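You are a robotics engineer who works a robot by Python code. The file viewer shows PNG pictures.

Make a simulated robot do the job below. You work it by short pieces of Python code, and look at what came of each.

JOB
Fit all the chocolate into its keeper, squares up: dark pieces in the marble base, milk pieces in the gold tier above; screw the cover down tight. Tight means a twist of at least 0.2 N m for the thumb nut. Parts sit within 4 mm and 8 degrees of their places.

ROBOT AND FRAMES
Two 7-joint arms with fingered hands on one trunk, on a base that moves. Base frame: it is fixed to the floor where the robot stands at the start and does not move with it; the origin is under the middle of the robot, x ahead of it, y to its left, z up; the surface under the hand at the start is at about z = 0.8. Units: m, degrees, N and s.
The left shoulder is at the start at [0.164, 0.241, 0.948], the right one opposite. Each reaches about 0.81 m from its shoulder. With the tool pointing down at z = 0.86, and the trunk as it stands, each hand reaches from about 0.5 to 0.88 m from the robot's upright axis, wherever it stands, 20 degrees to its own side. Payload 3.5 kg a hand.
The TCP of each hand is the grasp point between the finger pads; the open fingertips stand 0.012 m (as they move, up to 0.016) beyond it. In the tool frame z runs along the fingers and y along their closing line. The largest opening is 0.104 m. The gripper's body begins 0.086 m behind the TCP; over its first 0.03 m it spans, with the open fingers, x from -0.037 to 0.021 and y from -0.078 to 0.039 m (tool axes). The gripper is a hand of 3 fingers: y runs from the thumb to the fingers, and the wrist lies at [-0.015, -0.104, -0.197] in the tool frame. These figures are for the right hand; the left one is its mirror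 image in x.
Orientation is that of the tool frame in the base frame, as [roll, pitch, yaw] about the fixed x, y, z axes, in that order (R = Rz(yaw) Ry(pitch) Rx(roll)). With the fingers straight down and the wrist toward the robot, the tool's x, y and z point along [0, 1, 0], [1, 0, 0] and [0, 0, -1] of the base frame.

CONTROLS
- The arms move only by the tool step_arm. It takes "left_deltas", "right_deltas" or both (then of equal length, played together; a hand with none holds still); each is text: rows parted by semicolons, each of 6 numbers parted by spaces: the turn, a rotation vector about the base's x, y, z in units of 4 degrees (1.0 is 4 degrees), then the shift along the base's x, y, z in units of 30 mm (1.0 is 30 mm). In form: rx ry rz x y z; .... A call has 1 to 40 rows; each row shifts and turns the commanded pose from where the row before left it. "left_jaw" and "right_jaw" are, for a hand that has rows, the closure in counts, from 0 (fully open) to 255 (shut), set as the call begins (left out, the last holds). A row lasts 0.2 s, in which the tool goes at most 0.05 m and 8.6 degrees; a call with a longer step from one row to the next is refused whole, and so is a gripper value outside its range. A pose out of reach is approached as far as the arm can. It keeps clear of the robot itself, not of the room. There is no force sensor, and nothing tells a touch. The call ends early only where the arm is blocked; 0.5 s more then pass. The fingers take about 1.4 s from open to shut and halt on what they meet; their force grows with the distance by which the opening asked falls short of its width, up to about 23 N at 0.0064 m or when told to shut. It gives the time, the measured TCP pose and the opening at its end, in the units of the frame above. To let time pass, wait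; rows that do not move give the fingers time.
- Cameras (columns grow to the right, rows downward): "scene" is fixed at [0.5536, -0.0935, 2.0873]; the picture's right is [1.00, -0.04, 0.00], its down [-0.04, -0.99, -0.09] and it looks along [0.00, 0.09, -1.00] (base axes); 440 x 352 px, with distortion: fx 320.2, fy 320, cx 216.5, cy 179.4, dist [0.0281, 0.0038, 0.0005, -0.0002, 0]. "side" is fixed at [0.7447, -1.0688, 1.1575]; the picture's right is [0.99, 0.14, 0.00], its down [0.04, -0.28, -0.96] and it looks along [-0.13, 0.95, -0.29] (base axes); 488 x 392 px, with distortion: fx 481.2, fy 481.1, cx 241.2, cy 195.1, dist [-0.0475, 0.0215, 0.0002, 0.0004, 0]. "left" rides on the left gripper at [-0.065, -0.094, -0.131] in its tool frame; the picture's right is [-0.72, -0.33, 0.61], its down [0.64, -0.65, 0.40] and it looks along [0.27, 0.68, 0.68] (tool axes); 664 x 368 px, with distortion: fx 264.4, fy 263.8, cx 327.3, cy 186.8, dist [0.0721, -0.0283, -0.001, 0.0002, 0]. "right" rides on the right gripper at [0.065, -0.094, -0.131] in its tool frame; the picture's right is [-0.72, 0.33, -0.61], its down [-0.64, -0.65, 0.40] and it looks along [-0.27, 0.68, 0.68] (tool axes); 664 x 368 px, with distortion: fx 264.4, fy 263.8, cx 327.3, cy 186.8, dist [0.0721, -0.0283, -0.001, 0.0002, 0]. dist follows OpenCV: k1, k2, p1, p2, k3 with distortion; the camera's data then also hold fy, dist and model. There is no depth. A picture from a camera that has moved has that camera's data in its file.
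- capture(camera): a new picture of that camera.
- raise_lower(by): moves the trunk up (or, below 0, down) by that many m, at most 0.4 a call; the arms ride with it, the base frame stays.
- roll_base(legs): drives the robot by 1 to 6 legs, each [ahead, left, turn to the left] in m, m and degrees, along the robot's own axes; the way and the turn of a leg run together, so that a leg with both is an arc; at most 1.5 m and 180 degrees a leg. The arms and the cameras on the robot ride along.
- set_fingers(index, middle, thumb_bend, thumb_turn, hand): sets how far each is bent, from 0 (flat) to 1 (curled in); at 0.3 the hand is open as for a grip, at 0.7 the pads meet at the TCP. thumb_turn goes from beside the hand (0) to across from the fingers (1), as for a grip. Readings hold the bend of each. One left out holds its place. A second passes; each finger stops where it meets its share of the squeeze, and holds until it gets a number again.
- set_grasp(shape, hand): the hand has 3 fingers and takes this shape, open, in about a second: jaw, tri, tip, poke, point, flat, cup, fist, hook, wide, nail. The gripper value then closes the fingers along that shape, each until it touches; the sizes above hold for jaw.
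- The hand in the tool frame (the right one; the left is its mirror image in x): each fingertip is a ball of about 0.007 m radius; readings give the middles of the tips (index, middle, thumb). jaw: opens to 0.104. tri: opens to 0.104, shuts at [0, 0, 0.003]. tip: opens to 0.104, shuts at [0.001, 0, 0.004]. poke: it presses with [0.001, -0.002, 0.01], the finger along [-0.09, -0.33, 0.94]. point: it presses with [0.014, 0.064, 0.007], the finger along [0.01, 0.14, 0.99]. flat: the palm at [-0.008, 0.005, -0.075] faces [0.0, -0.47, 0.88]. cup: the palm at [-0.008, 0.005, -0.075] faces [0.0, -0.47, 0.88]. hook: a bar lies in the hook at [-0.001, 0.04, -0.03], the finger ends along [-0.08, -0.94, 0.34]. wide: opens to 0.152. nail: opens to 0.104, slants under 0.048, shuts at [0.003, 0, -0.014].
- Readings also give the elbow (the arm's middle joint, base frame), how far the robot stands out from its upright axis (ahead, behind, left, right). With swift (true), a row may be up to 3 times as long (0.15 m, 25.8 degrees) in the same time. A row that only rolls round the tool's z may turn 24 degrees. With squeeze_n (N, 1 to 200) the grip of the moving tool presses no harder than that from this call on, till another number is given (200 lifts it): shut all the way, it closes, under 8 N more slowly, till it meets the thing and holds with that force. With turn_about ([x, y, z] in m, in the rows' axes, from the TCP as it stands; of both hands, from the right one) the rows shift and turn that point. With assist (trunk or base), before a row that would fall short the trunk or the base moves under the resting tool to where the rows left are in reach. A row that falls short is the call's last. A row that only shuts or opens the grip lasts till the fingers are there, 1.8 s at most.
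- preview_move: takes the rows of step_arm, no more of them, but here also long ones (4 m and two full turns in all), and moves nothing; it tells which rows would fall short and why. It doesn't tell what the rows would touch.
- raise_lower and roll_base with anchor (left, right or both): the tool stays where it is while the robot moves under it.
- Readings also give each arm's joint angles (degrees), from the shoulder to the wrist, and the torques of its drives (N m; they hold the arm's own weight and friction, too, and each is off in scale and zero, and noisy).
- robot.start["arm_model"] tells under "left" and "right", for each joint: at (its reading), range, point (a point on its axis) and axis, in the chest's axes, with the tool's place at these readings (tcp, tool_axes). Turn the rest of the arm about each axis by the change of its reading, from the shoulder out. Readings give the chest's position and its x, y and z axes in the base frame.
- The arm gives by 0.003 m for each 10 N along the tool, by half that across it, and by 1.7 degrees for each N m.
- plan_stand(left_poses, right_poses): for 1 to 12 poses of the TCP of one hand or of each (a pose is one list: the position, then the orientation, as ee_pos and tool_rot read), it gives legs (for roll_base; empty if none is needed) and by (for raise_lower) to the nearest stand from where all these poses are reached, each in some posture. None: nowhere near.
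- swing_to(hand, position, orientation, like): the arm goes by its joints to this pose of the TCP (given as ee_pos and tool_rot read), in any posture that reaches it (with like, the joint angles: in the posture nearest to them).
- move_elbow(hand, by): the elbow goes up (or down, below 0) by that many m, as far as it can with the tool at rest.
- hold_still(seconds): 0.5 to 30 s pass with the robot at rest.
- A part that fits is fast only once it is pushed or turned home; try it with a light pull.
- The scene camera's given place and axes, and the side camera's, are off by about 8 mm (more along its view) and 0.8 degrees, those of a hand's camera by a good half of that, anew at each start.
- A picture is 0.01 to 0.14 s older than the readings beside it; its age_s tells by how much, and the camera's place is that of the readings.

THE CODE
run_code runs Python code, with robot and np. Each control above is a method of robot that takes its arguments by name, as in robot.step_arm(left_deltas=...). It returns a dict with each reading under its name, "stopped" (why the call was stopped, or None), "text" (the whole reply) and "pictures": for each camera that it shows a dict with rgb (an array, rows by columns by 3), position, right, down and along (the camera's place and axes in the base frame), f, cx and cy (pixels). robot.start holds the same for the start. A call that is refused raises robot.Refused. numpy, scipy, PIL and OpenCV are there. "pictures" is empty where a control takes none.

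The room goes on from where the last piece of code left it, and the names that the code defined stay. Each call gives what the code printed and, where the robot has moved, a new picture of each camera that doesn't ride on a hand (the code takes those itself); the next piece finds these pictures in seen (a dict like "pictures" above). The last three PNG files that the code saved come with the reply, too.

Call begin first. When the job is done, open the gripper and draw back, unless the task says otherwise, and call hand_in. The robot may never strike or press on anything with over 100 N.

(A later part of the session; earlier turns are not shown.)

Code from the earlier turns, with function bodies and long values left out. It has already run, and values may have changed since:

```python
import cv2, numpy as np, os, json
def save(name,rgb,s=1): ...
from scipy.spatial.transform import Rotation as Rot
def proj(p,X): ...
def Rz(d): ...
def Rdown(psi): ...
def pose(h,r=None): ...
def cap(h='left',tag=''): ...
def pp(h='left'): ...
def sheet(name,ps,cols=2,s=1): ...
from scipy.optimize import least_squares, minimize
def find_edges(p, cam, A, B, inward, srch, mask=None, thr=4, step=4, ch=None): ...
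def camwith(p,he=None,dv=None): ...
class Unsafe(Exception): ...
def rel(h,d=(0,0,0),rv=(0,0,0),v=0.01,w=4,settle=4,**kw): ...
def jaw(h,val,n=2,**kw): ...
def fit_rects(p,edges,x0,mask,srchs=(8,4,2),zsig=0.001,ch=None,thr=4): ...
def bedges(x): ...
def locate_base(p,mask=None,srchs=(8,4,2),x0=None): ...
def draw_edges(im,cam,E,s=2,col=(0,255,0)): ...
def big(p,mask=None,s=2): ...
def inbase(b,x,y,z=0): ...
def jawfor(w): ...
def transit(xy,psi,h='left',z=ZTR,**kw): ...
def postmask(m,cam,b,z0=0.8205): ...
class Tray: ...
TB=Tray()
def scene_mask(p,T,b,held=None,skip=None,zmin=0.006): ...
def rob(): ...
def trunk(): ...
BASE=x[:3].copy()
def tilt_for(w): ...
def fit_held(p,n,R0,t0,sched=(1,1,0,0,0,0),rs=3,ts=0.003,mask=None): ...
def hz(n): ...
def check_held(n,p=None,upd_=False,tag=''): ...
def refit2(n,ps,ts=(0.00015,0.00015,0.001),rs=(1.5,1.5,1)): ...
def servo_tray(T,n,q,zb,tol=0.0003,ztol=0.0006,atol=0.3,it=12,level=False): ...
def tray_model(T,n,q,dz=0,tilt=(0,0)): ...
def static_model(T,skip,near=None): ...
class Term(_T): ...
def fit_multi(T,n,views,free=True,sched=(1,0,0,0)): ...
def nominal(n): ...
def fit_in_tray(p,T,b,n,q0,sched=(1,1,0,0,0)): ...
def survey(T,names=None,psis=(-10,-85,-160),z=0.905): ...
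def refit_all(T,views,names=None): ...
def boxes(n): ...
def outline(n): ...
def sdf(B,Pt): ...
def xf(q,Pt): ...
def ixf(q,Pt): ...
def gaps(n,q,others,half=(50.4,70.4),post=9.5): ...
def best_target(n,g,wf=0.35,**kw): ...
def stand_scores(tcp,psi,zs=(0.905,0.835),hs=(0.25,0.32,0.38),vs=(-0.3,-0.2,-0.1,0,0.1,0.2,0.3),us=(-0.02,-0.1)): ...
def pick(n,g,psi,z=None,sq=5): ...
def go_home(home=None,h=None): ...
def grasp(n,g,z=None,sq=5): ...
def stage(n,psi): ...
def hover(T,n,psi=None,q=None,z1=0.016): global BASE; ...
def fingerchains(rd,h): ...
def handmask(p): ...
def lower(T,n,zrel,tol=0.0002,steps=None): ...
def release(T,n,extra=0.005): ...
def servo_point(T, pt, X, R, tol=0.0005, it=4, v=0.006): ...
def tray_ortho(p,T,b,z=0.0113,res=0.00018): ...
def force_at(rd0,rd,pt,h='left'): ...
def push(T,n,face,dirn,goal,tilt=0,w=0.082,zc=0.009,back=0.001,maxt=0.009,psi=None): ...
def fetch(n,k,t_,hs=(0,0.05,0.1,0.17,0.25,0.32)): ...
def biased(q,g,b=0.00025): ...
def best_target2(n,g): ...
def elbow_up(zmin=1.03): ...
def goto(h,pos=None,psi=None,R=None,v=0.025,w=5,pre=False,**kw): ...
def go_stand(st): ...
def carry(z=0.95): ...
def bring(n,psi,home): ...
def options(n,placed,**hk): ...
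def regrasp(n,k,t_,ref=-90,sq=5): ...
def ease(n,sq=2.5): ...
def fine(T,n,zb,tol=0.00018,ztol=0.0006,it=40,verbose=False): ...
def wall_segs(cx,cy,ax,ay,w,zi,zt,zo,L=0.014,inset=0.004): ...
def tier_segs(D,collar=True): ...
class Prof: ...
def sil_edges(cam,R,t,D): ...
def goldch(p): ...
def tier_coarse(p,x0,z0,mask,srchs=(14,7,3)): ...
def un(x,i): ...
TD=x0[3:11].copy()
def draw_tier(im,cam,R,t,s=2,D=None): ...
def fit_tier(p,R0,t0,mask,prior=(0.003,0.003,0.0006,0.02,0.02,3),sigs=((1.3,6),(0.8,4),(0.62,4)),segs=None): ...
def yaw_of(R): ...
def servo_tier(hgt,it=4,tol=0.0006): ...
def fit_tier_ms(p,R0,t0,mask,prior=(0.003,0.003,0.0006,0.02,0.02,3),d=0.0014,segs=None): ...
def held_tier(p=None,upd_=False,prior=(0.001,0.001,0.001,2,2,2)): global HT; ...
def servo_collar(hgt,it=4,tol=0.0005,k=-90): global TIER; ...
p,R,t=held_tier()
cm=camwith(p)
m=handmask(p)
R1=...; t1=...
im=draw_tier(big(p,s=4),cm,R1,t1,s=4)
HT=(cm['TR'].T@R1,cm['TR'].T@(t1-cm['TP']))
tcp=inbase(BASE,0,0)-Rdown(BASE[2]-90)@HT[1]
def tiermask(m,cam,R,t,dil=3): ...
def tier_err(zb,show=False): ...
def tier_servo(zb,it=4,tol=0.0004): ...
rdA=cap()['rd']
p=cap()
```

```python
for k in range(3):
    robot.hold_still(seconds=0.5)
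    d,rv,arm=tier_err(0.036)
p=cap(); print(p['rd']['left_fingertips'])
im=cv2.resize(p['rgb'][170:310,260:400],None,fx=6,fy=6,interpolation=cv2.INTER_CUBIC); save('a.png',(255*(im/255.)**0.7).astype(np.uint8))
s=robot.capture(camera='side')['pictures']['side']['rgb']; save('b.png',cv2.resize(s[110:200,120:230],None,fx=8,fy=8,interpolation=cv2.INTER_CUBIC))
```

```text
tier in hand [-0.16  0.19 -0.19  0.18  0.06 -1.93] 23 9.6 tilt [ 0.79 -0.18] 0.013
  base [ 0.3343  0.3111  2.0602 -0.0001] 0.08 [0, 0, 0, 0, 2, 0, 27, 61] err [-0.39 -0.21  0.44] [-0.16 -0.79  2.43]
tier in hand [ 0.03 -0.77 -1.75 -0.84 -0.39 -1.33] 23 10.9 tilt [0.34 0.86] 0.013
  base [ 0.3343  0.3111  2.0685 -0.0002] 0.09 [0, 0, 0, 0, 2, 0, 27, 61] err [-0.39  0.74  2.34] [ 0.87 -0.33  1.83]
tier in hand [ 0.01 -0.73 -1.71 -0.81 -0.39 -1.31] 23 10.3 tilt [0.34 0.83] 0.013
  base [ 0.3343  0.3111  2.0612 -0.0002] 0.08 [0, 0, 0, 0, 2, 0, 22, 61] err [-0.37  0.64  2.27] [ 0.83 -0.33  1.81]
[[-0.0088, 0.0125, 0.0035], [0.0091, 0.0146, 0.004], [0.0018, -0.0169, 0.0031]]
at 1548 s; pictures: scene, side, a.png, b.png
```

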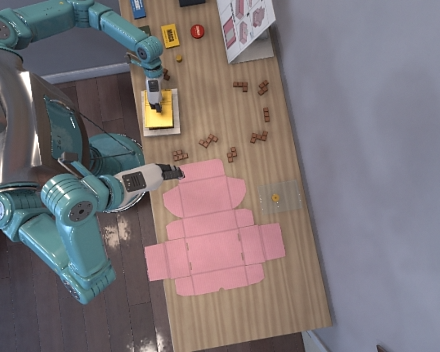

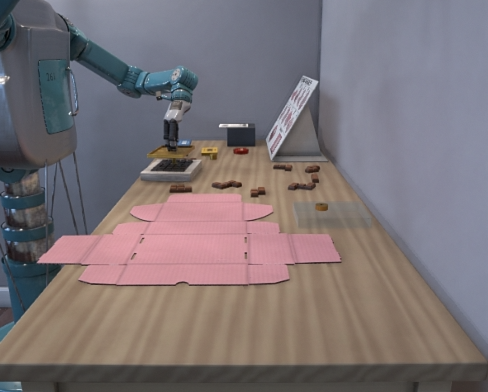

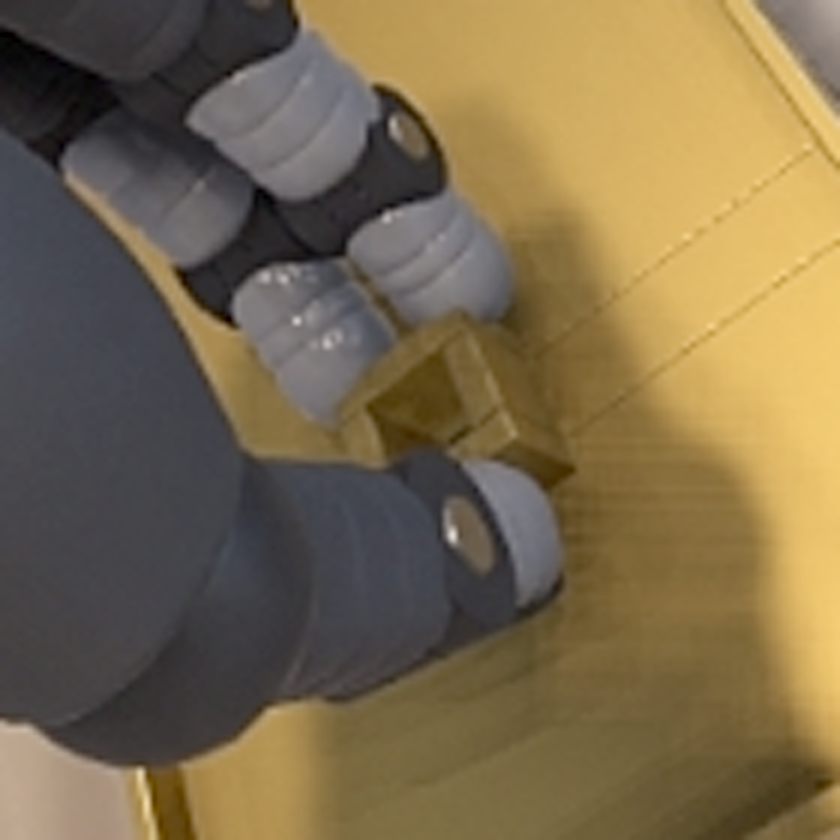

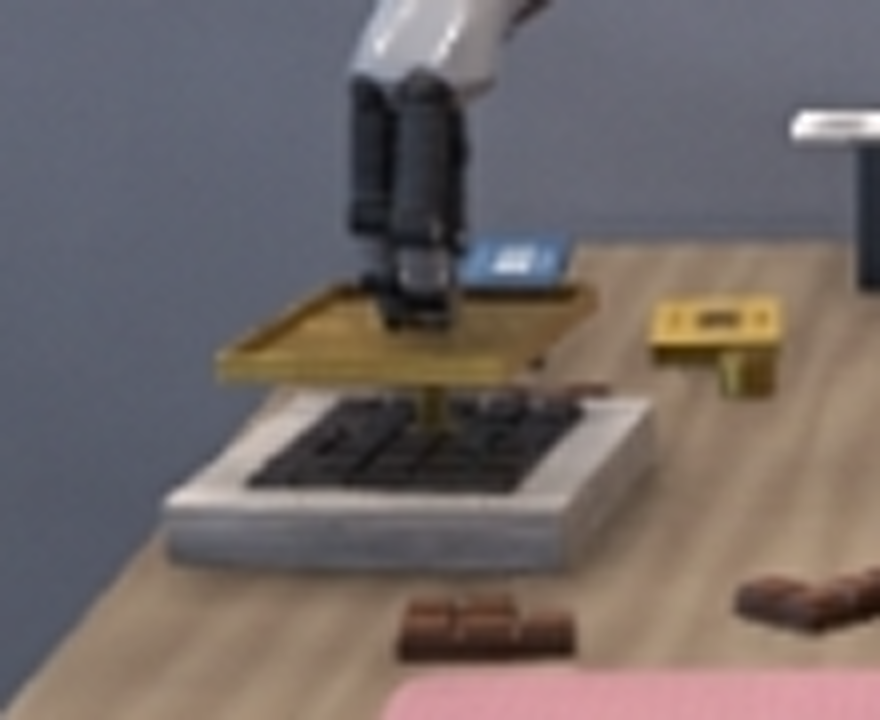

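```python
p=cap(); cm=camwith(p)
R0=Rz(-1.9)@cm['TR']@HT[0]; t0=cm['TP']+cm['TR']@HT[1]
R,t,x,ns,e=fit_tier(p,R0,t0,handmask(p),(0.0005,0.0005,0.0003,1,1,1)); print(x.round(2),ns,e)
HT=(cm['TR'].T@R,cm['TR'].T@(t-cm['TP']))
for zb in (0.030,0.024,0.018):
    tier_servo(zb,it=3); p,_,_=held_tier(upd_=False)
    F=force_at(rdA,p['rd'],np.zeros(3)); print('F',F.round(1), pose('left')[0])
    if np.linalg.norm(F)>3: break
```

```text
[ 0.31 -0.01 -0.32 -0.07 -0.15  0.2 ] 23 11.24174774673782
tier in hand [ 0.1  -0.11 -0.14 -0.08 -0.06 -0.03] 23 11.2 tilt [0.52 0.15] 0.013
  base [ 0.3343  0.311   2.0567 -0.0002] 0.09 [0, 0, 0, 0, 2, 0, 23, 61] err [-0.92  0.02 -5.23] [ 0.16 -0.52  2.22]
tier in hand [ 0.36 -0.08 -0.24  0.1  -0.02  1.53] 23 11.0 tilt [0.51 0.03] 0.0139
  base [0.3349 0.3107 2.1017 0.0006] 0.1 [0, 0, 0, 0, 3, 0, 25, 63] err [-0.5   0.94  0.32] [ 0.02 -0.51 -0.35]
tier in hand [ 0.48 -0.07 -0.29  0.17  0.16  1.68] 23 9.5 tilt [ 0.18 -0.14] 0.014
  base [ 0.335   0.3106  2.1108 -0.0002] 0.08 [0, 0, 0, 0, 3, 0, 23, 62] err [ 0.08 -0.16 -0.3 ] [-0.14 -0.18 -0.51]
tier in hand [ 0.52 -0.11 -0.34  0.12  0.05  1.71] 23 10.7 tilt [ 0.07 -0.09] 0.014
F [-0.  -0.2 -0.1] [0.3339 0.3307 0.8771]
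tier in hand [ 0.48 -0.07 -0.29  0.17  0.16  1.68] 23 10.2 tilt [ 0.18 -0.14] 0.014
  base [ 0.335   0.3106  2.1116 -0.0002] 0.08 [0, 0, 0, 0, 3, 0, 23, 62] err [ 0.08 -0.17 -6.3 ] [-0.14 -0.18 -0.52]
tier in hand [ 0.47 -0.07 -0.28  0.2   0.18  1.67] 23 10.1 tilt [ 0.22 -0.3 ] 0.014
  base [ 0.3355  0.3105  2.0706 -0.0002] 0.1 [0, 0, 0, 0, 2, 0, 22, 62] err [ 0.8  -0.47 -0.45] [-0.3  -0.22 -0.02]
tier in hand [ 0.52 -0.08 -0.33  0.28 -0.03  0.91] 22 11.0 tilt [0.04 0.13] 0.0142
  base [ 0.3343  0.3113  2.0294 -0.0011] 0.1 [0, 0, 7, 0, 2, 0, 23, 63] err [ 0.3  -0.01 -0.98] [ 0.13 -0.04  0.75]
tier in hand [ 0.59 -0.14 -0.41  0.22 -0.12  0.93] 22 11.0 tilt [-0.04  0.18] 0.0142
F [-0.1 -0.   0.2] [0.3332 0.3318 0.8705]
tier in hand [ 0.52 -0.07 -0.32  0.29  0.    0.9 ] 22 10.3 tilt [0.08 0.12] 0.0142
  base [ 0.3343  0.3113  2.0309 -0.0011] 0.1 [0, 0, 7, 0, 2, 0, 21, 63] err [ 0.3  -0.02 -6.99] [ 0.12 -0.08  0.75]
tier in hand [ 0.85 -0.12 -0.48  0.18 -0.23  1.09] 22 10.3 tilt [-0.74  0.17] 0.0143
  base [0.3347 0.3108 1.9742 0.0002] 0.08 [0, 0, 0, 0, 3, 0, 21, 64] err [-0.04  0.83  1.62] [0.17 0.74 0.06]
tier in hand [ 0.86 -0.13 -0.5   0.17 -0.34  1.14] 22 10.7 tilt [-0.36  0.15] 0.0143
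  base [0.3346 0.311  2.0811 0.0001] 0.09 [0, 0, 0, 0, 2, 0, 22, 64] err [0.23 0.77 0.26] [0.15 0.36 0.02]
tier in hand [ 1.01 -0.19 -0.61  0.08 -0.52  1.25] 23 10.1 tilt [-0.54  0.23] 0.0143
F [ 0.2 -0.8 -0.9] [0.332  0.3301 0.8653]
at 1555 s; pictures: scene, side, l.png
```

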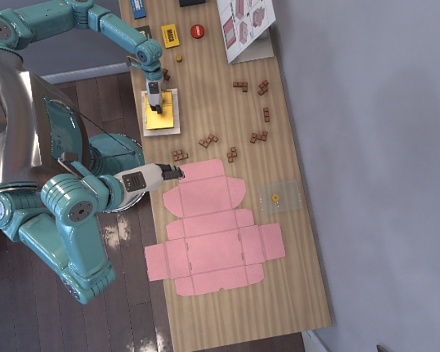

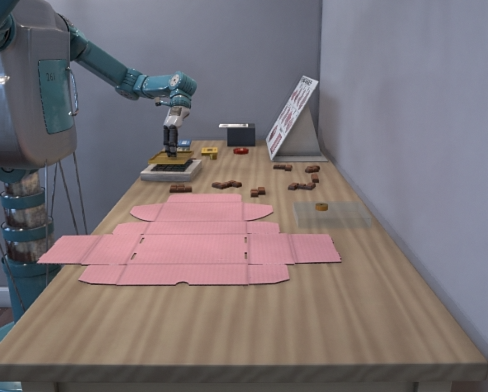

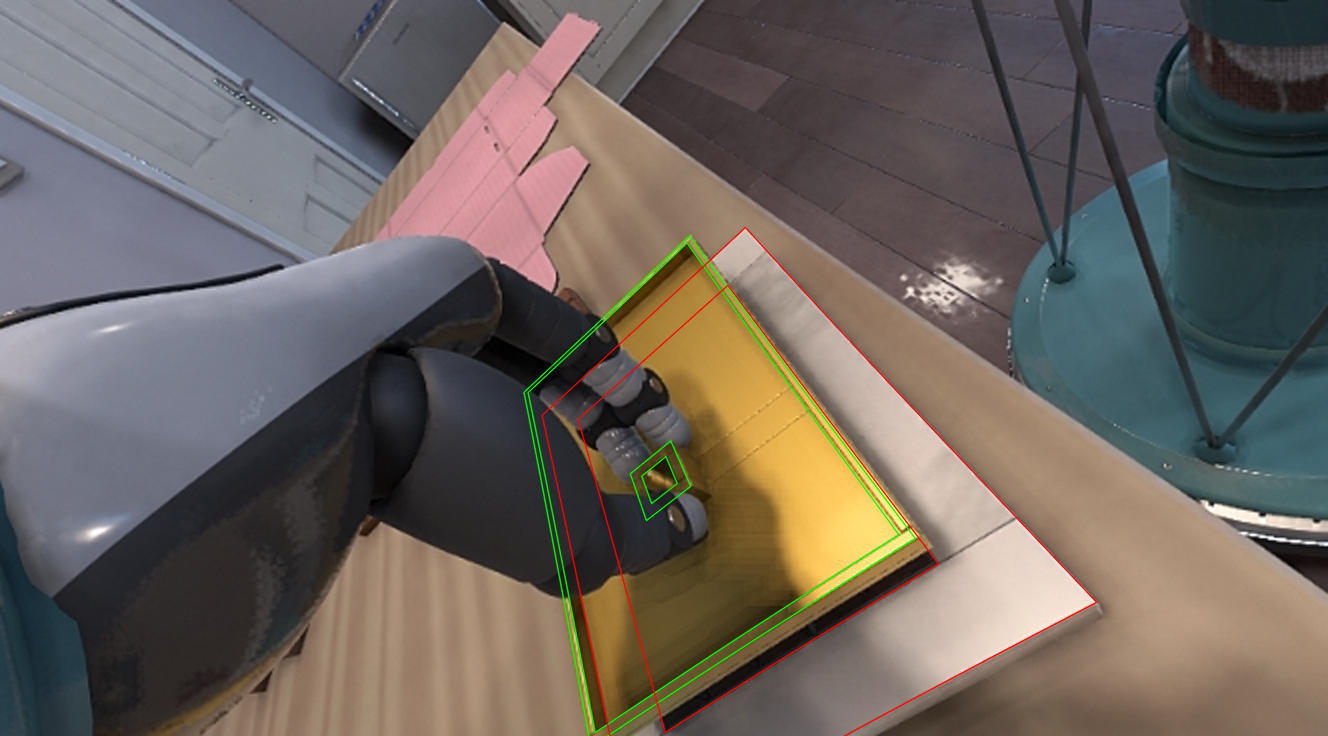

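```python
held_tier(upd_=True)
tier_servo(0.016,it=4,tol=0.0003)
for zb in (0.014,0.012,0.010):
    rel('left',(0,0,-0.002),v=0.001)
    d,rv,arm=tier_err(zb,True); p=cap()
    F=force_at(rdA,p['rd'],np.zeros(3)); print('F',F.round(1), pose('left')[0])
    if np.linalg.norm(F)>2.5 or np.abs(rv).max()>2: break
```

```text
tier in hand [ 1.02 -0.2  -0.61  0.07 -0.57  1.26] 23 10.5 tilt [-0.59  0.24] 0.0143
tier in hand [ 0.07 -0.04 -0.06 -0.05 -0.08  0.03] 23 9.8 tilt [-0.67  0.29] 0.0143
  base [0.3346 0.311  2.0797 0.0001] 0.09 [0, 0, 0, 0, 3, 0, 21, 64] err [ 0.05  0.87 -1.54] [ 0.29  0.67 -0.14]
tier in hand [ 0.7   0.47 -0.04  0.01  0.08  0.73] 22 10.2 tilt [ 0.21 -0.17] 0.0143
  base [ 0.3349  0.3108  2.0296 -0.0001] 0.08 [0, 0, 0, 0, 3, 0, 22, 63] err [-1.16 -0.65 -0.54] [-0.17 -0.21 -0.81]
tier in hand [0.26 0.51 0.18 0.2  0.39 0.44] 22 11.1 tilt [ 0.58 -0.33] 0.0143
  base [ 0.3355  0.3112  2.0098 -0.0003] 0.11 [0, 0, 6, 0, 3, 0, 22, 64] err [-0.8   0.18 -1.16] [-0.33 -0.58 -0.04]
tier in hand [ 0.7   0.45 -0.03 -0.   -0.    0.73] 22 10.4 tilt [-0.4   0.26] 0.0143
  base [ 0.3352  0.3107  2.0945 -0.0001] 0.09 [0, 0, 0, 0, 2, 0, 21, 63] err [ 0.62 -0.61  0.56] [ 0.26  0.4  -0.31]
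tier in hand [ 0.76  0.49 -0.03  0.02  0.06  0.76] 22 10.4 tilt [-0.23  0.17] 0.0143
  base [ 0.3349  0.3115  2.0024 -0.001 ] 0.09 [0, 0, 0, 0, 2, 0, 24, 63] err [-0.14 -1.2  -0.12] [ 0.17  0.23 -0.36]
F [-0.3  0.1  0.2] [0.3326 0.3324 0.8602]
tier in hand [ 0.47  0.49  0.53 -0.15  0.18  0.58] 22 11.2 tilt [-0.15  0.37] 0.0143
  base [ 0.3338  0.3113  2.1216 -0.0007] 0.09 [0, 0, 0, 0, 3, 0, 22, 63] err [-0.14 -0.98 -0.92] [ 0.37  0.14 -0.15]
F [-0.4  0.5 -2.9] [0.3309 0.3314 0.859 ]
at 1561 s; pictures: scene, side, l.png
```

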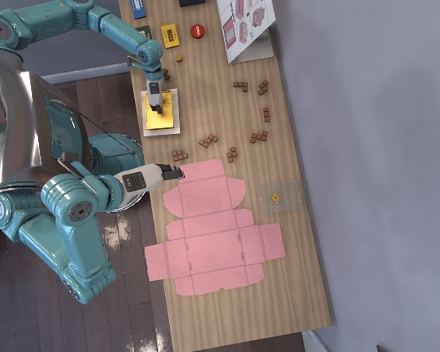

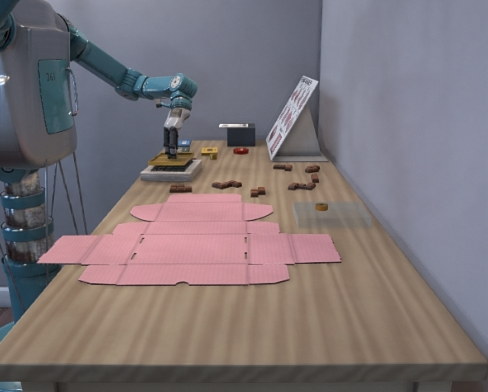

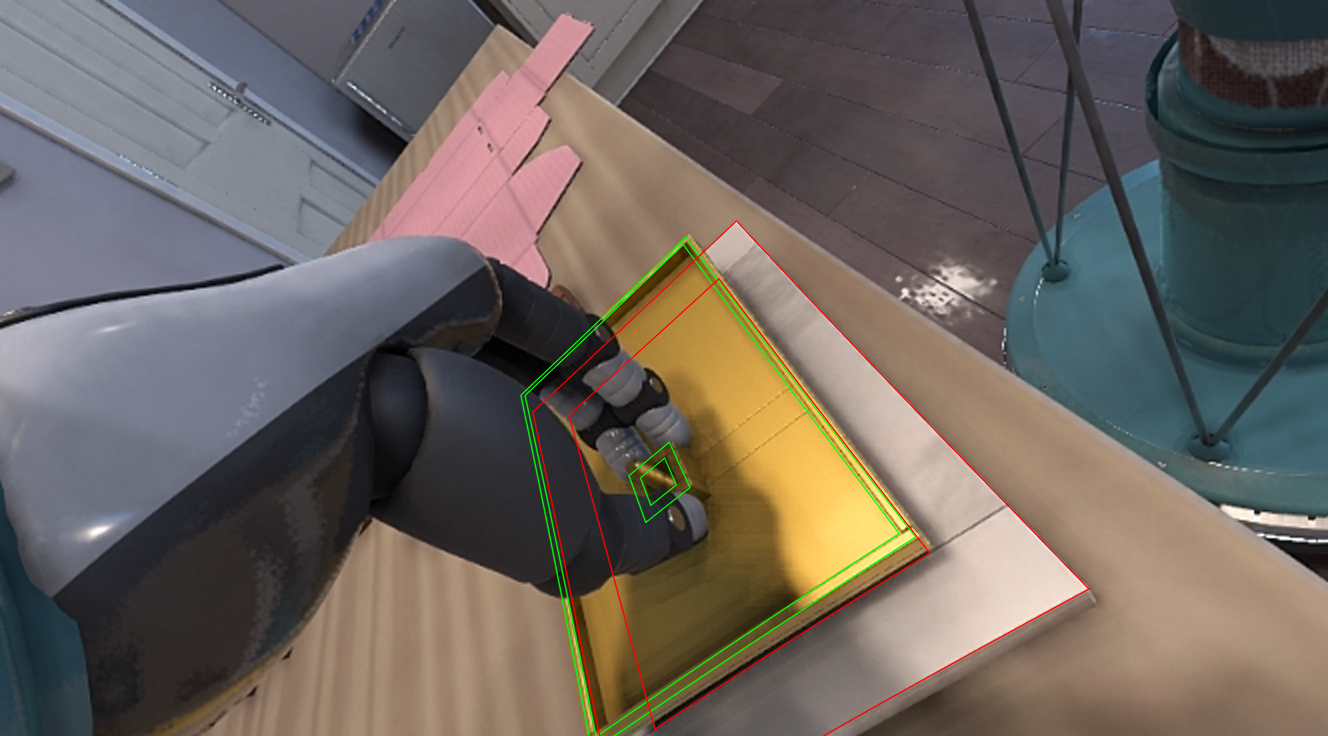

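```python
rel('left',(0,-0.001,0.0003),v=0.001)
d,rv,arm=tier_err(0.012,True); p=cap()
F=force_at(rdA,p['rd'],np.zeros(3)); print('F',F.round(1), pose('left')[0])
im=cv2.resize(p['rgb'][170:310,260:400],None,fx=6,fy=6,interpolation=cv2.INTER_CUBIC); save('a.png',(255*(im/255.)**0.7).astype(np.uint8))
```

```text
tier in hand [-0.11  1.02  0.89  0.67 -0.21  0.32] 22 11.4 tilt [-0.42 -0.44] 0.0143
  base [0.335  0.3104 1.9557 0.    ] 0.1 [0, 0, 0, 0, 2, 0, 22, 64] err [ 0.2  -0.71 -0.95] [-0.44  0.42  0.07]
F [-0.7 -1.3 -1.8] [0.3332 0.3298 0.8589]
at 1562 s; pictures: scene, side, l.png, a.png
```

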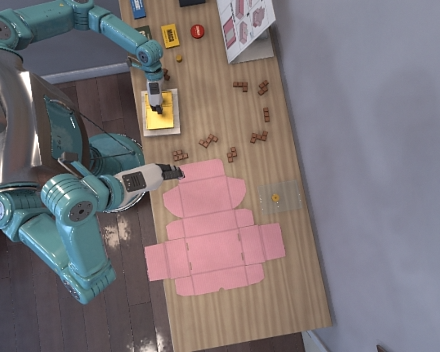

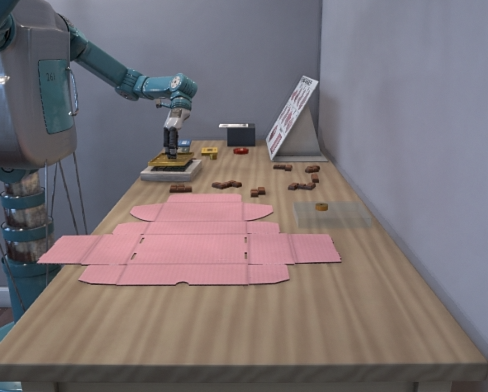

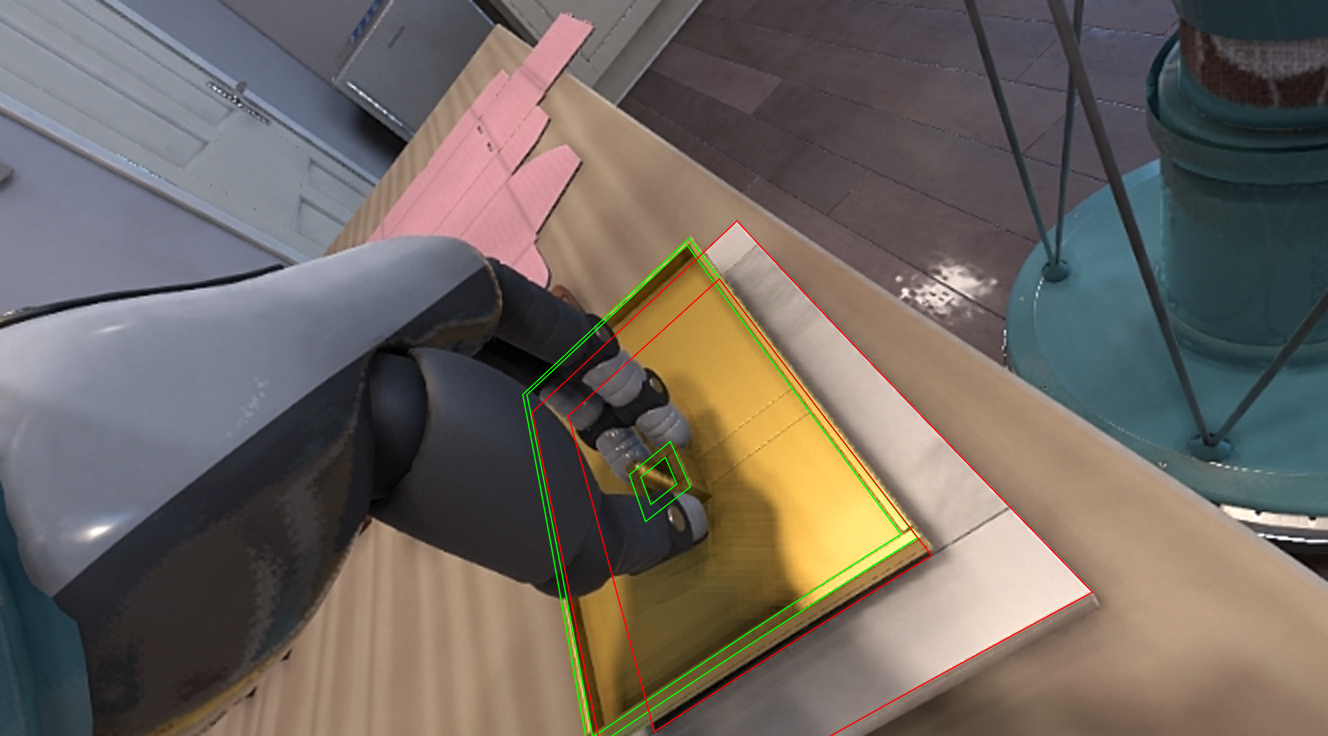

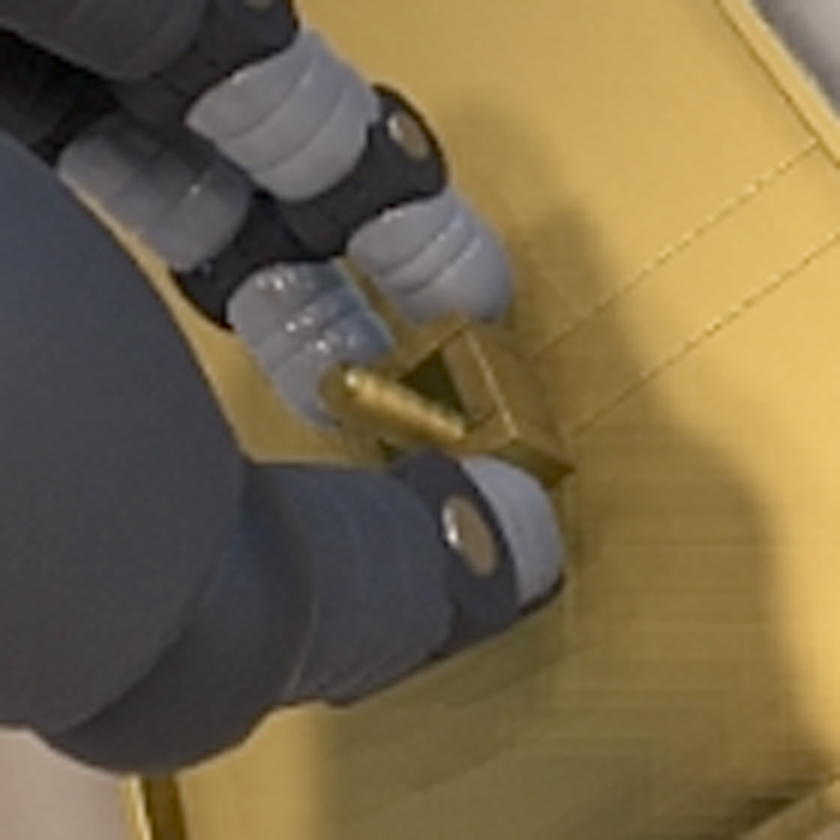

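```python
def probe():
    d,rv,arm=tier_err(0.0,False); p=cap(); F=force_at(rdA,p['rd'],np.zeros(3)); print('zb %.1f'%(-d[2]*1000),'xy',(d[:2]*1000).round(2),'F',F.round(1)); return -d[2],d[:2],F,rv
rel('left',(0,-0.0006,0.0014),v=0.001)
zb,dxy,F,rv=probe()
rel('left',(dxy[0]*0.6,dxy[1]*0.6,-0.0012),v=0.001); zb,dxy,F,rv=probe()
rel('left',(0,0,-0.001),v=0.001); zb,dxy,F,rv=probe()
```

```text
tier in hand [ 0.1   0.26  0.09  0.22 -0.08  0.01] 23 10.3 tilt [-0.34  0.07] 0.0143
  base [0.3354 0.3101 2.0695 0.0001] 0.09 [0, 0, 0, 0, 3, 0, 23, 64] err [ -0.9    1.28 -14.27] [0.07 0.34 0.39]
zb 14.3 xy [-0.9   1.28] F [-0.1 -0.4 -0.4]
tier in hand [0.3  0.81 0.42 0.46 0.36 0.67] 22 10.9 tilt [ 0.08 -0.2 ] 0.0143
  base [0.3349 0.3106 2.047  0.0005] 0.09 [0, 0, 0, 0, 3, 0, 21, 64] err [  0.13   0.33 -12.96] [-0.2  -0.08 -0.25]
zb 13.0 xy [0.13 0.33] F [-0.2 -0.9 -1.4]
tier in hand [0.11 1.05 0.68 0.71 0.42 0.56] 22 10.9 tilt [ 0.05 -0.44] 0.0143
  base [ 0.3357  0.3108  2.0485 -0.0004] 0.09 [0, 0, 0, 0, 2, 0, 22, 64] err [  0.09  -0.94 -11.73] [-0.44 -0.05 -0.15]
zb 11.7 xy [ 0.09 -0.94] F [-1.  -0.3 -0.6]
at 1566 s; pictures: scene, side
```

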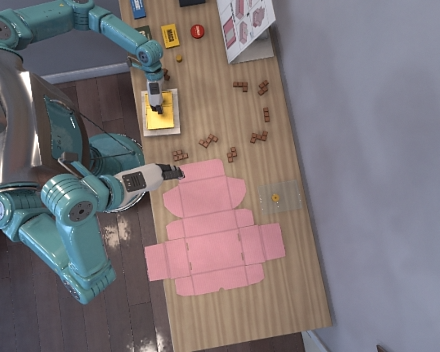

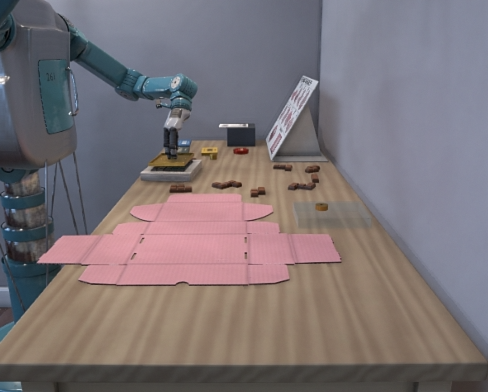

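```python
for k in range(8):
    lat=-np.clip(F[:2],-2,2)*0.0003
    rel('left',(lat[0],lat[1],-min(0.002,max(zb,0.0008))),v=0.001); zb,dxy,F,rv=probe()
    if F[2]<-2.5 or np.abs(F[:2]).max()>4 or zb<-0.0005: break
p=cap(); save('l.png',big(p))
```

```text
tier in hand [ 0.15  0.69  0.44  0.58 -0.3   0.34] 22 10.4 tilt [-0.6  -0.26] 0.0143
  base [ 0.3344  0.3114  1.9557 -0.0002] 0.09 [0, 0, 0, 0, 2, 0, 24, 64] err [ 0.03 -0.54 -9.61] [-0.26  0.6   0.08]
zb 9.6 xy [ 0.03 -0.54] F [-0.3 -0.1 -0.2]
tier in hand [ 0.04  0.28  0.09  0.41 -0.58  0.24] 23 9.2 tilt [-0.96 -0.18] 0.0143
  base [ 0.3351  0.311   1.9979 -0.0005] 0.1 [0, 0, 0, 0, 2, 0, 23, 64] err [-0.06 -0.12 -7.04] [-0.18  0.96  0.19]
zb 7.0 xy [-0.06 -0.12] F [-0.2 -0.4 -0.5]
tier in hand [ 0.11  0.28 -0.47  0.57  0.12 -0.46] 22 10.0 tilt [-0.16 -0.33] 0.0138
  base [ 0.3348  0.3119  2.0237 -0.    ] 0.1 [0, 0, 0, 0, 2, 0, 25, 65] err [-0.54  0.65 -4.43] [-0.33  0.16  0.88]
zb 4.4 xy [-0.54  0.65] F [-0.4 -0.8  0.2]
tier in hand [ 0.15  0.14 -0.61  0.52  0.23 -0.61] 22 9.4 tilt [-0.07 -0.29] 0.0138
  base [ 0.3341  0.3105  1.9988 -0.0002] 0.1 [0, 0, 0, 0, 2, 0, 23, 65] err [-0.71  0.51 -2.73] [-0.29  0.07  1.04]
zb 2.7 xy [-0.71  0.51] F [-0.1 -0.4 -0.3]
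tier in hand [ 0.45  0.07 -0.47  0.14  0.09 -0.94] 22 9.2 tilt [-0.22  0.14] 0.0138
  base [0.335  0.3111 2.1206 0.0006] 0.09 [0, 0, 0, 0, 2, 0, 24, 65] err [-0.66  0.43  0.31] [0.14 0.22 1.32]
zb -0.3 xy [-0.66  0.43] F [-3.1 -0.7 -1.6]
tier in hand [-0.53 -0.05 -0.1   0.13 -0.61 -0.84] 23 8.4 tilt [-0.86  0.15] 0.0138
  base [0.335  0.3111 2.1116 0.0005] 0.08 [0, 0, 0, 0, 2, 3, 24, 65] err [0.1  0.16 0.22] [0.14 0.86 1.26]
zb -0.2 xy [0.1  0.16] F [-0.6  1.9 -2.2]
tier in hand [ 0.21  0.02 -0.29 -0.01  0.29 -0.35] 23 9.5 tilt [-0.09  0.29] 0.0138
  base [0.3348 0.3106 1.9592 0.0004] 0.09 [0, 0, 0, 0, 2, 9, 27, 65] err [-0.59  0.2   0.62] [0.29 0.09 0.8 ]
zb -0.6 xy [-0.59  0.2 ] F [-0.4  0.5 -5.4]
at 1576 s; pictures: scene, side, l.png
```

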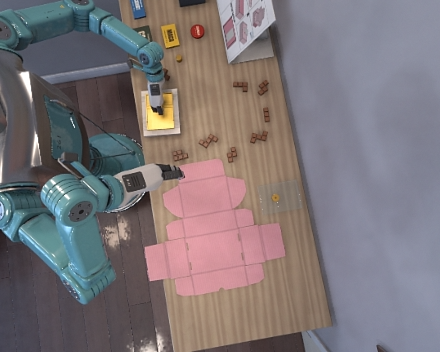

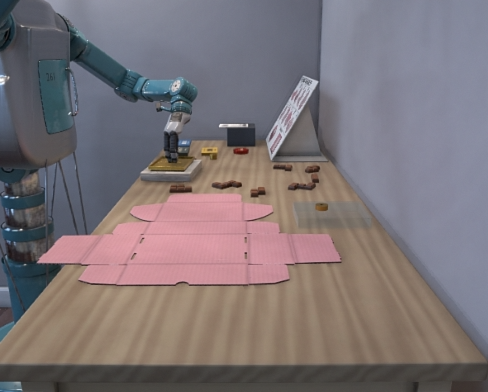

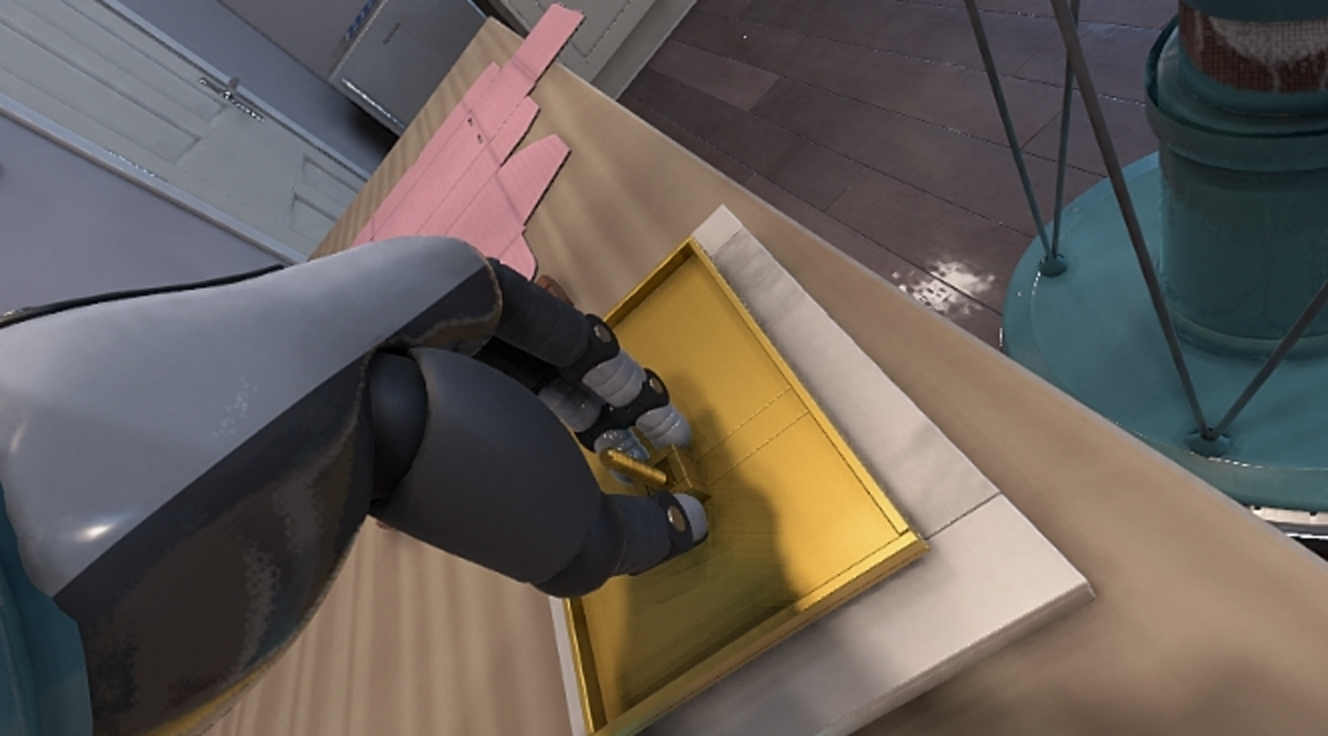

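```python
rel('left',(0,0,0.0009),(0,0,0.6),v=0.001); zb,dxy,F,rv=probe()
r=jaw('left',jawfor(0.04),6); print(r['left_fingertips'],r['left_width'])
rel('left',(0,0,0.012),v=0.004,settle=1); rel('left',(0,0,0.055),v=0.012,settle=3)
p=cap(); save('l.png',big(p)); print(pose('left')[0])
```

```text
tier in hand [ 0.25  0.12 -0.26 -0.08  0.25  0.18] 23 9.3 tilt [-0.06  0.07] 0.0145
  base [0.3343 0.3112 2.0377 0.0002] 0.1 [0, 0, 0, 0, 3, 10, 26, 65] err [-0.47  0.12  0.59] [ 0.07  0.06 -0.18]
zb -0.6 xy [-0.47  0.12] F [-0.5 -0.3 -3. ]
[[-0.0089, 0.0267, 0.0044], [0.0082, 0.027, 0.004], [0.0002, -0.0271, 0.0028]] 0.0378
[0.3338 0.3308 0.9144]
at 1582 s; pictures: scene, side, l.png
```

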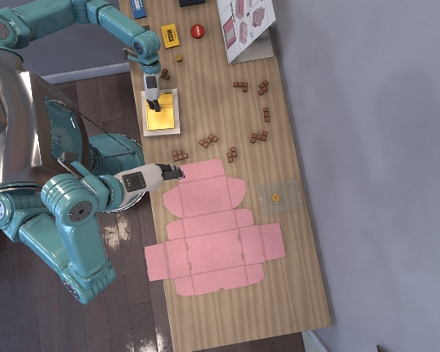

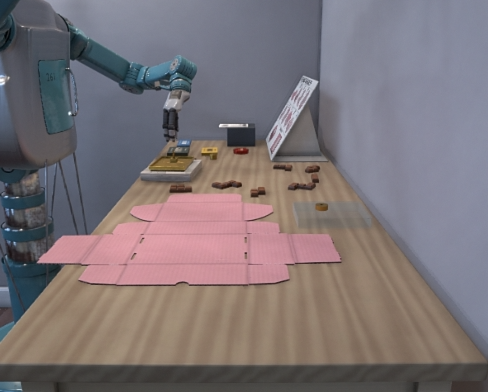

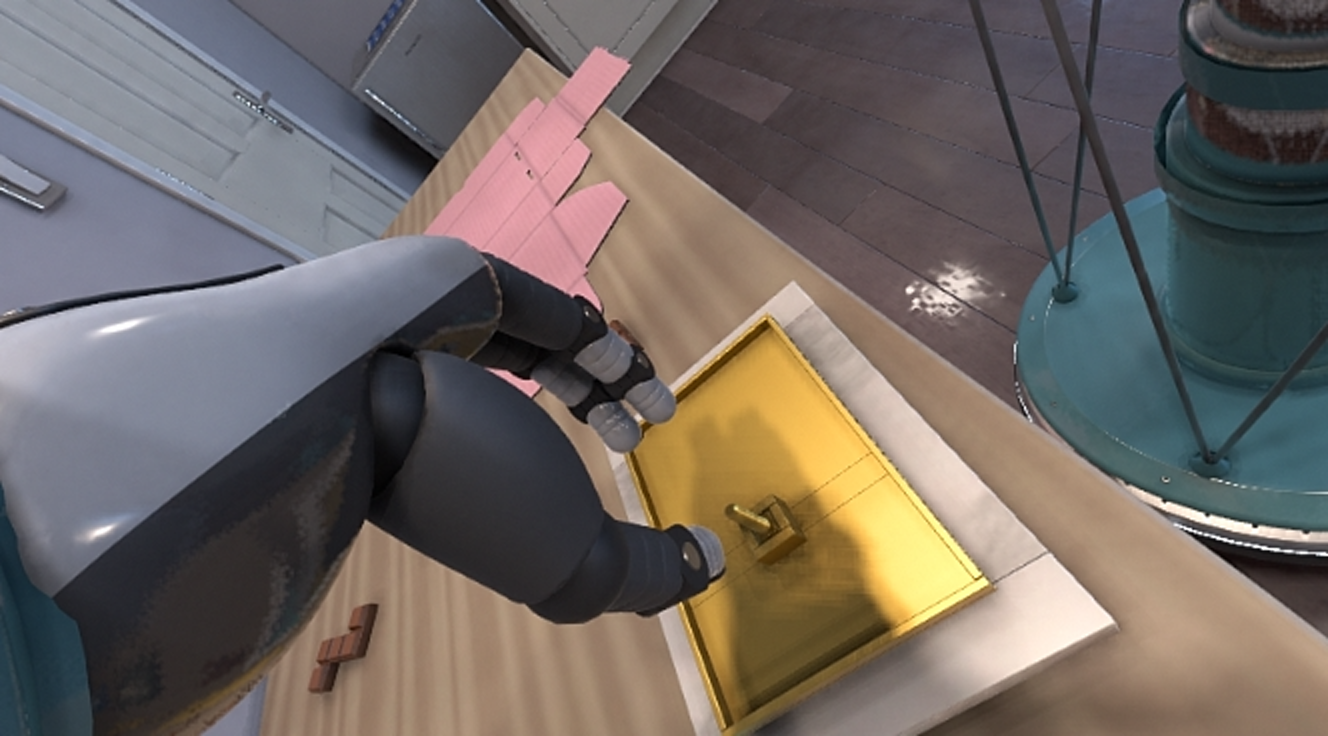

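```python
TV=[]
print(rob(),trunk())
for a in (-90,-130,-165,-50,-10):
    c=np.r_[BASE[:2],0]+Rdown(a)@[0.05,0.015,0]
    try:
        transit(c,a,z=0.905); TV.append(cap()); pp()
    except Unsafe as e: print(a,e)
def tier_Rt(b): return Rz(b[2]),np.array([b[0],b[1],0.832+(b[3] if len(b)>3 else 0)])
ims=[]
for p in TV:
    cm=camwith(p); R,t=tier_Rt(BASE); m=handmask(p)
    b,e,nn=locate_base(p,tiermask(m,cm,R,t),srchs=(8,5,3,2))
    R,t=tier_Rt(b); m2=postmask(m,cm,b,z0=0.846)
    R,t,x,ns,e2=fit_tier(p,R,t,m2,(0.001,0.001,0.001,0.02,0.02,2),sigs=((0.8,4),(0.62,4),(0.62,4)))
    print(b.round(4),round(e,2),nn,'tier',x.round(2),ns,round(e2,1))
    ims.append(draw_edges(draw_tier(big(p),cm,R,t),cm,bedges(b),col=(255,0,0))[:,400:1328])
sheet('s.png',ims,2)
```

```text
[-0.0766  0.1654  8.    ] 0.271
1583.9 [0.3847, 0.2971, 0.9053] [-179.8, -0.2, 0.2] [61.0, 27.4, -58.7, 85.8, 86.1, -75.4, -52.3] 0.0386
1586.6 [0.3623, 0.2659, 0.9055] [179.6, 0.2, -40.0] [67.5, 13.8, -63.4, 68.4, 94.5, -95.4, -87.7] 0.0386
1589.1 [0.3323, 0.2588, 0.9048] [-179.7, 0.0, -75.3] [77.1, 7.7, -81.9, 64.9, 103.7, -102.7, -113.9] 0.0386
1594.8 [0.3845, 0.332, 0.9036] [179.9, -0.4, 40.2] [65.9, 43.0, -73.9, 105.6, 65.9, -53.6, 2.0] 0.0386
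1597.5 [0.3604, 0.357, 0.9054] [-179.9, 0.3, 79.9] [57.4, 45.0, -69.8, 122.0, 33.1, -73.8, 55.4] 0.0386
[0.3351 0.3103 2.0346 0.0007] 0.06 [0, 0, 0, 0, 32, 44, 12, 72] tier [-0.38  0.43  0.22 -0.   -0.    0.24] 33 7.6
[0.334  0.3103 2.2244 0.0001] 0.09 [0, 0, 0, 0, 28, 45, 58, 70] tier [-0.31  0.26  0.35  0.01  0.01  0.22] 31 8.6
[0.3341 0.3108 2.1983 0.0002] 0.1 [0, 0, 0, 0, 30, 39, 54, 51] tier [-0.53  0.25  0.03  0.01  0.04  0.23] 33 7.4
[ 0.3347  0.312   1.9425 -0.0001] 0.07 [0, 0, 0, 0, 49, 43, 0, 67] tier [-0.14  0.27 -0.1  -0.01 -0.    0.33] 32 12.3
[0.3352 0.311  2.1428 0.0004] 0.09 [0, 0, 0, 0, 61, 45, 20, 44] tier [-0.28  0.5   0.36 -0.   -0.01  0.25] 31 10.6
at 1598 s; pictures: scene, side
```

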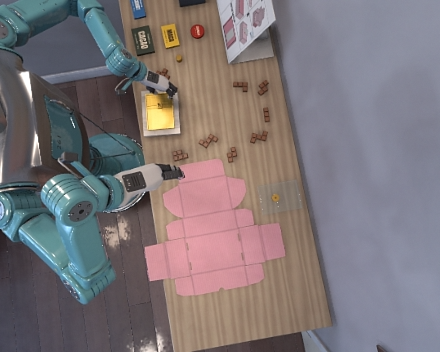

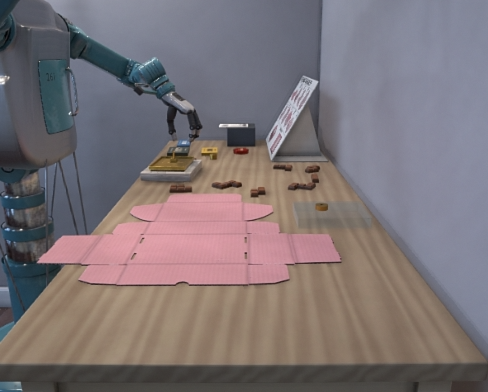

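```python
TT=Tray.__new__(Tray); TT.zf=0.8322+TD[3]; TT.name='tier'; TT.pre='m'; TT.wall=0.0026; TT.rim=TD[4]-TD[3]; TT.rel=np.array([-0.00033,0.00034,0.25])
TSEG0=tier_segs(TD,False)
def b2t(b,rl):
    hole=inbase(b,rl[0],0.02+rl[1],0); c=hole-Rz(b[2]+rl[2])@[0,0.02,0]; return np.r_[c[:2],b[2]+rl[2],b[3]]
def t_Rt(x): return Rz(x[2]),np.array([x[0],x[1],0.8322+x[3]])
TT.pose=b2t(np.r_[BASE,0],TT.rel)[:3]
def postmask(m,cam,b,z0=0.8205):
    o=np.zeros_like(m)
    for hw,za,zb in ((0.0095,z0,0.8462),(0.0035,0.846,0.875)):
        if zb<=z0: continue
        X=np.array([inbase(b,sx*hw,0.02+sy*hw,z) for sx in(-1,1) for sy in(-1,1) for z in(za,zb)])
        cv2.fillConvexPoly(o,cv2.convexHull(np.round(proj(cam,X)).astype(np.int32)),1)
    return m|cv2.dilate(o,np.ones((5,5),np.uint8))
def oedges(x): return bedges(x)[4:]
def see_tier(p,held=None,srchs=(5,3,2),rs=(0.00015,0.00015,1.0),upd_=True,verbose=False):
    global BASE
    cam=camwith(p); b=np.r_[BASE,0]; rl=TT.rel.copy()
    m=scene_mask(p,TT,b2t(b,rl),held); mb=tiermask(m,cam,*t_Rt(b2t(b,rl)))
    b,e,nn=fit_rects(p,oedges,b,mb,srchs,zsig=0.0007)
    m=scene_mask(p,TT,b2t(b,rl),held); mb=tiermask(m,cam,*t_Rt(b2t(b,rl)))
    obs=[find_edges(p,cam,*ed,2,mb,step=4) for ed in oedges(b)]; O=np.vstack(obs)
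    S=np.array([1e-3,1e-3,1,1e-3,1e-3,1e-3,1]); x=np.r_[b,rl]/S; x0=x.copy(); pr=np.r_[1.5,1.5,0.4,0.7,np.array(rs)/S[4:]]; x0[3]=0
    def rb(x):
        X=np.vstack([A+(B-A)*o[:,:1] for (A,B,_),o in zip(oedges(x[:4]*S[:4]),obs)]); return ((proj(cam,X)-O[:,1:3])*O[:,3:5]).sum(1)/0.3
    Pz=lambda x:t_Rt(b2t(x[:4]*S[:4],x[4:]*S[4:]))
    for sig,pad in((0.9,4),(0.62,4)):
        PR=Prof(cam,TSEG0,*Pz(x),m,pad,sig)
        x=x+least_squares(lambda d:np.r_[PR.res(TSEG0,*Pz(x+d))/8,np.repeat(rb(x+d),3),np.repeat((x+d-x0)/pr,10)],np.zeros(7),loss='soft_l1',max_nfev=6).x
    et=float(np.sqrt(np.mean(PR.res(TSEG0,*Pz(x))**2))); eb=np.median(np.abs(rb(x)))*0.3; x=x*S; t=b2t(x[:4],x[4:]); TT.last=(x,et,eb,len(PR.it),nn)
    if verbose: print('base',x[:4].round(4),'rel',(x[4:]/S[4:]).round(2),'tier',t.round(4),round(et,1),round(eb,2),len(PR.it),nn)
    if et>16 or eb>0.3 or len(PR.it)<6 or sum(nn)<40:
        save('l.png',draw_edges(draw_tier(big(p,m),cam,*t_Rt(t)),cam,oedges(x[:4]),col=(255,0,0))); raise Unsafe('tier fit %s'%(TT.last,))
    if upd_: TT.rel=TT.rel+np.array([0.3,0.3,0.7])*(x[4:]-TT.rel); TT.pose=t[:3].copy()
    return t
TT.see=see_tier
import time
for p in TV:
    t0=time.time(); see_tier(p,verbose=True,upd_=False); print(time.time()-t0)
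TT.rel[2]+=2; see_tier(TV[0],verbose=True,upd_=False); see_tier(TV[2],verbose=True,upd_=False); TT.rel[2]-=2
sheet('s.png',[cv2.resize(i,None,fx=0.7,fy=0.7,interpolation=cv2.INTER_AREA) for i in ims[1:]],2)
```

```text
base [0.3351 0.3103 2.0437 0.0007] rel [-0.44  0.4   0.23] tier [0.3347 0.3107 2.2764 0.0007] 7.7 0.05 30 [32, 44, 12, 72]
0.5276081562042236
base [0.334  0.3103 2.2225 0.0001] rel [-0.45  0.25  0.21] tier [0.3336 0.3105 2.4347 0.0001] 8.5 0.08 29 [28, 45, 58, 70]
0.45420241355895996
base [0.3341 0.3108 2.1836 0.0002] rel [-0.53  0.26  0.24] tier [0.3336 0.311  2.4278 0.0002] 7.7 0.09 30 [30, 39, 54, 51]
0.45949769020080566
base [ 0.3346  0.312   1.9478 -0.    ] rel [-0.66  0.4   0.28] tier [ 0.3341  0.3124  2.2234 -0.    ] 11.3 0.06 29 [49, 43, 0, 67]
0.4285757541656494
base [0.3351 0.3111 2.163  0.0005] rel [-0.29  0.45  0.23] tier [0.3349 0.3115 2.3952 0.0005] 10.9 0.08 28 [61, 45, 20, 44]
0.46068549156188965
base [0.3351 0.3103 2.0377 0.0007] rel [-0.45  0.4   0.24] tier [0.3347 0.3107 2.277  0.0007] 7.8 0.05 30 [20, 44, 12, 72]
base [0.3341 0.3108 2.1959 0.0002] rel [-0.14  0.76  1.55] tier [0.3345 0.3116 3.7478 0.0002] 14.9 0.1 31 [30, 39, 54, 51]
at 1598 s; pictures: s.png
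```

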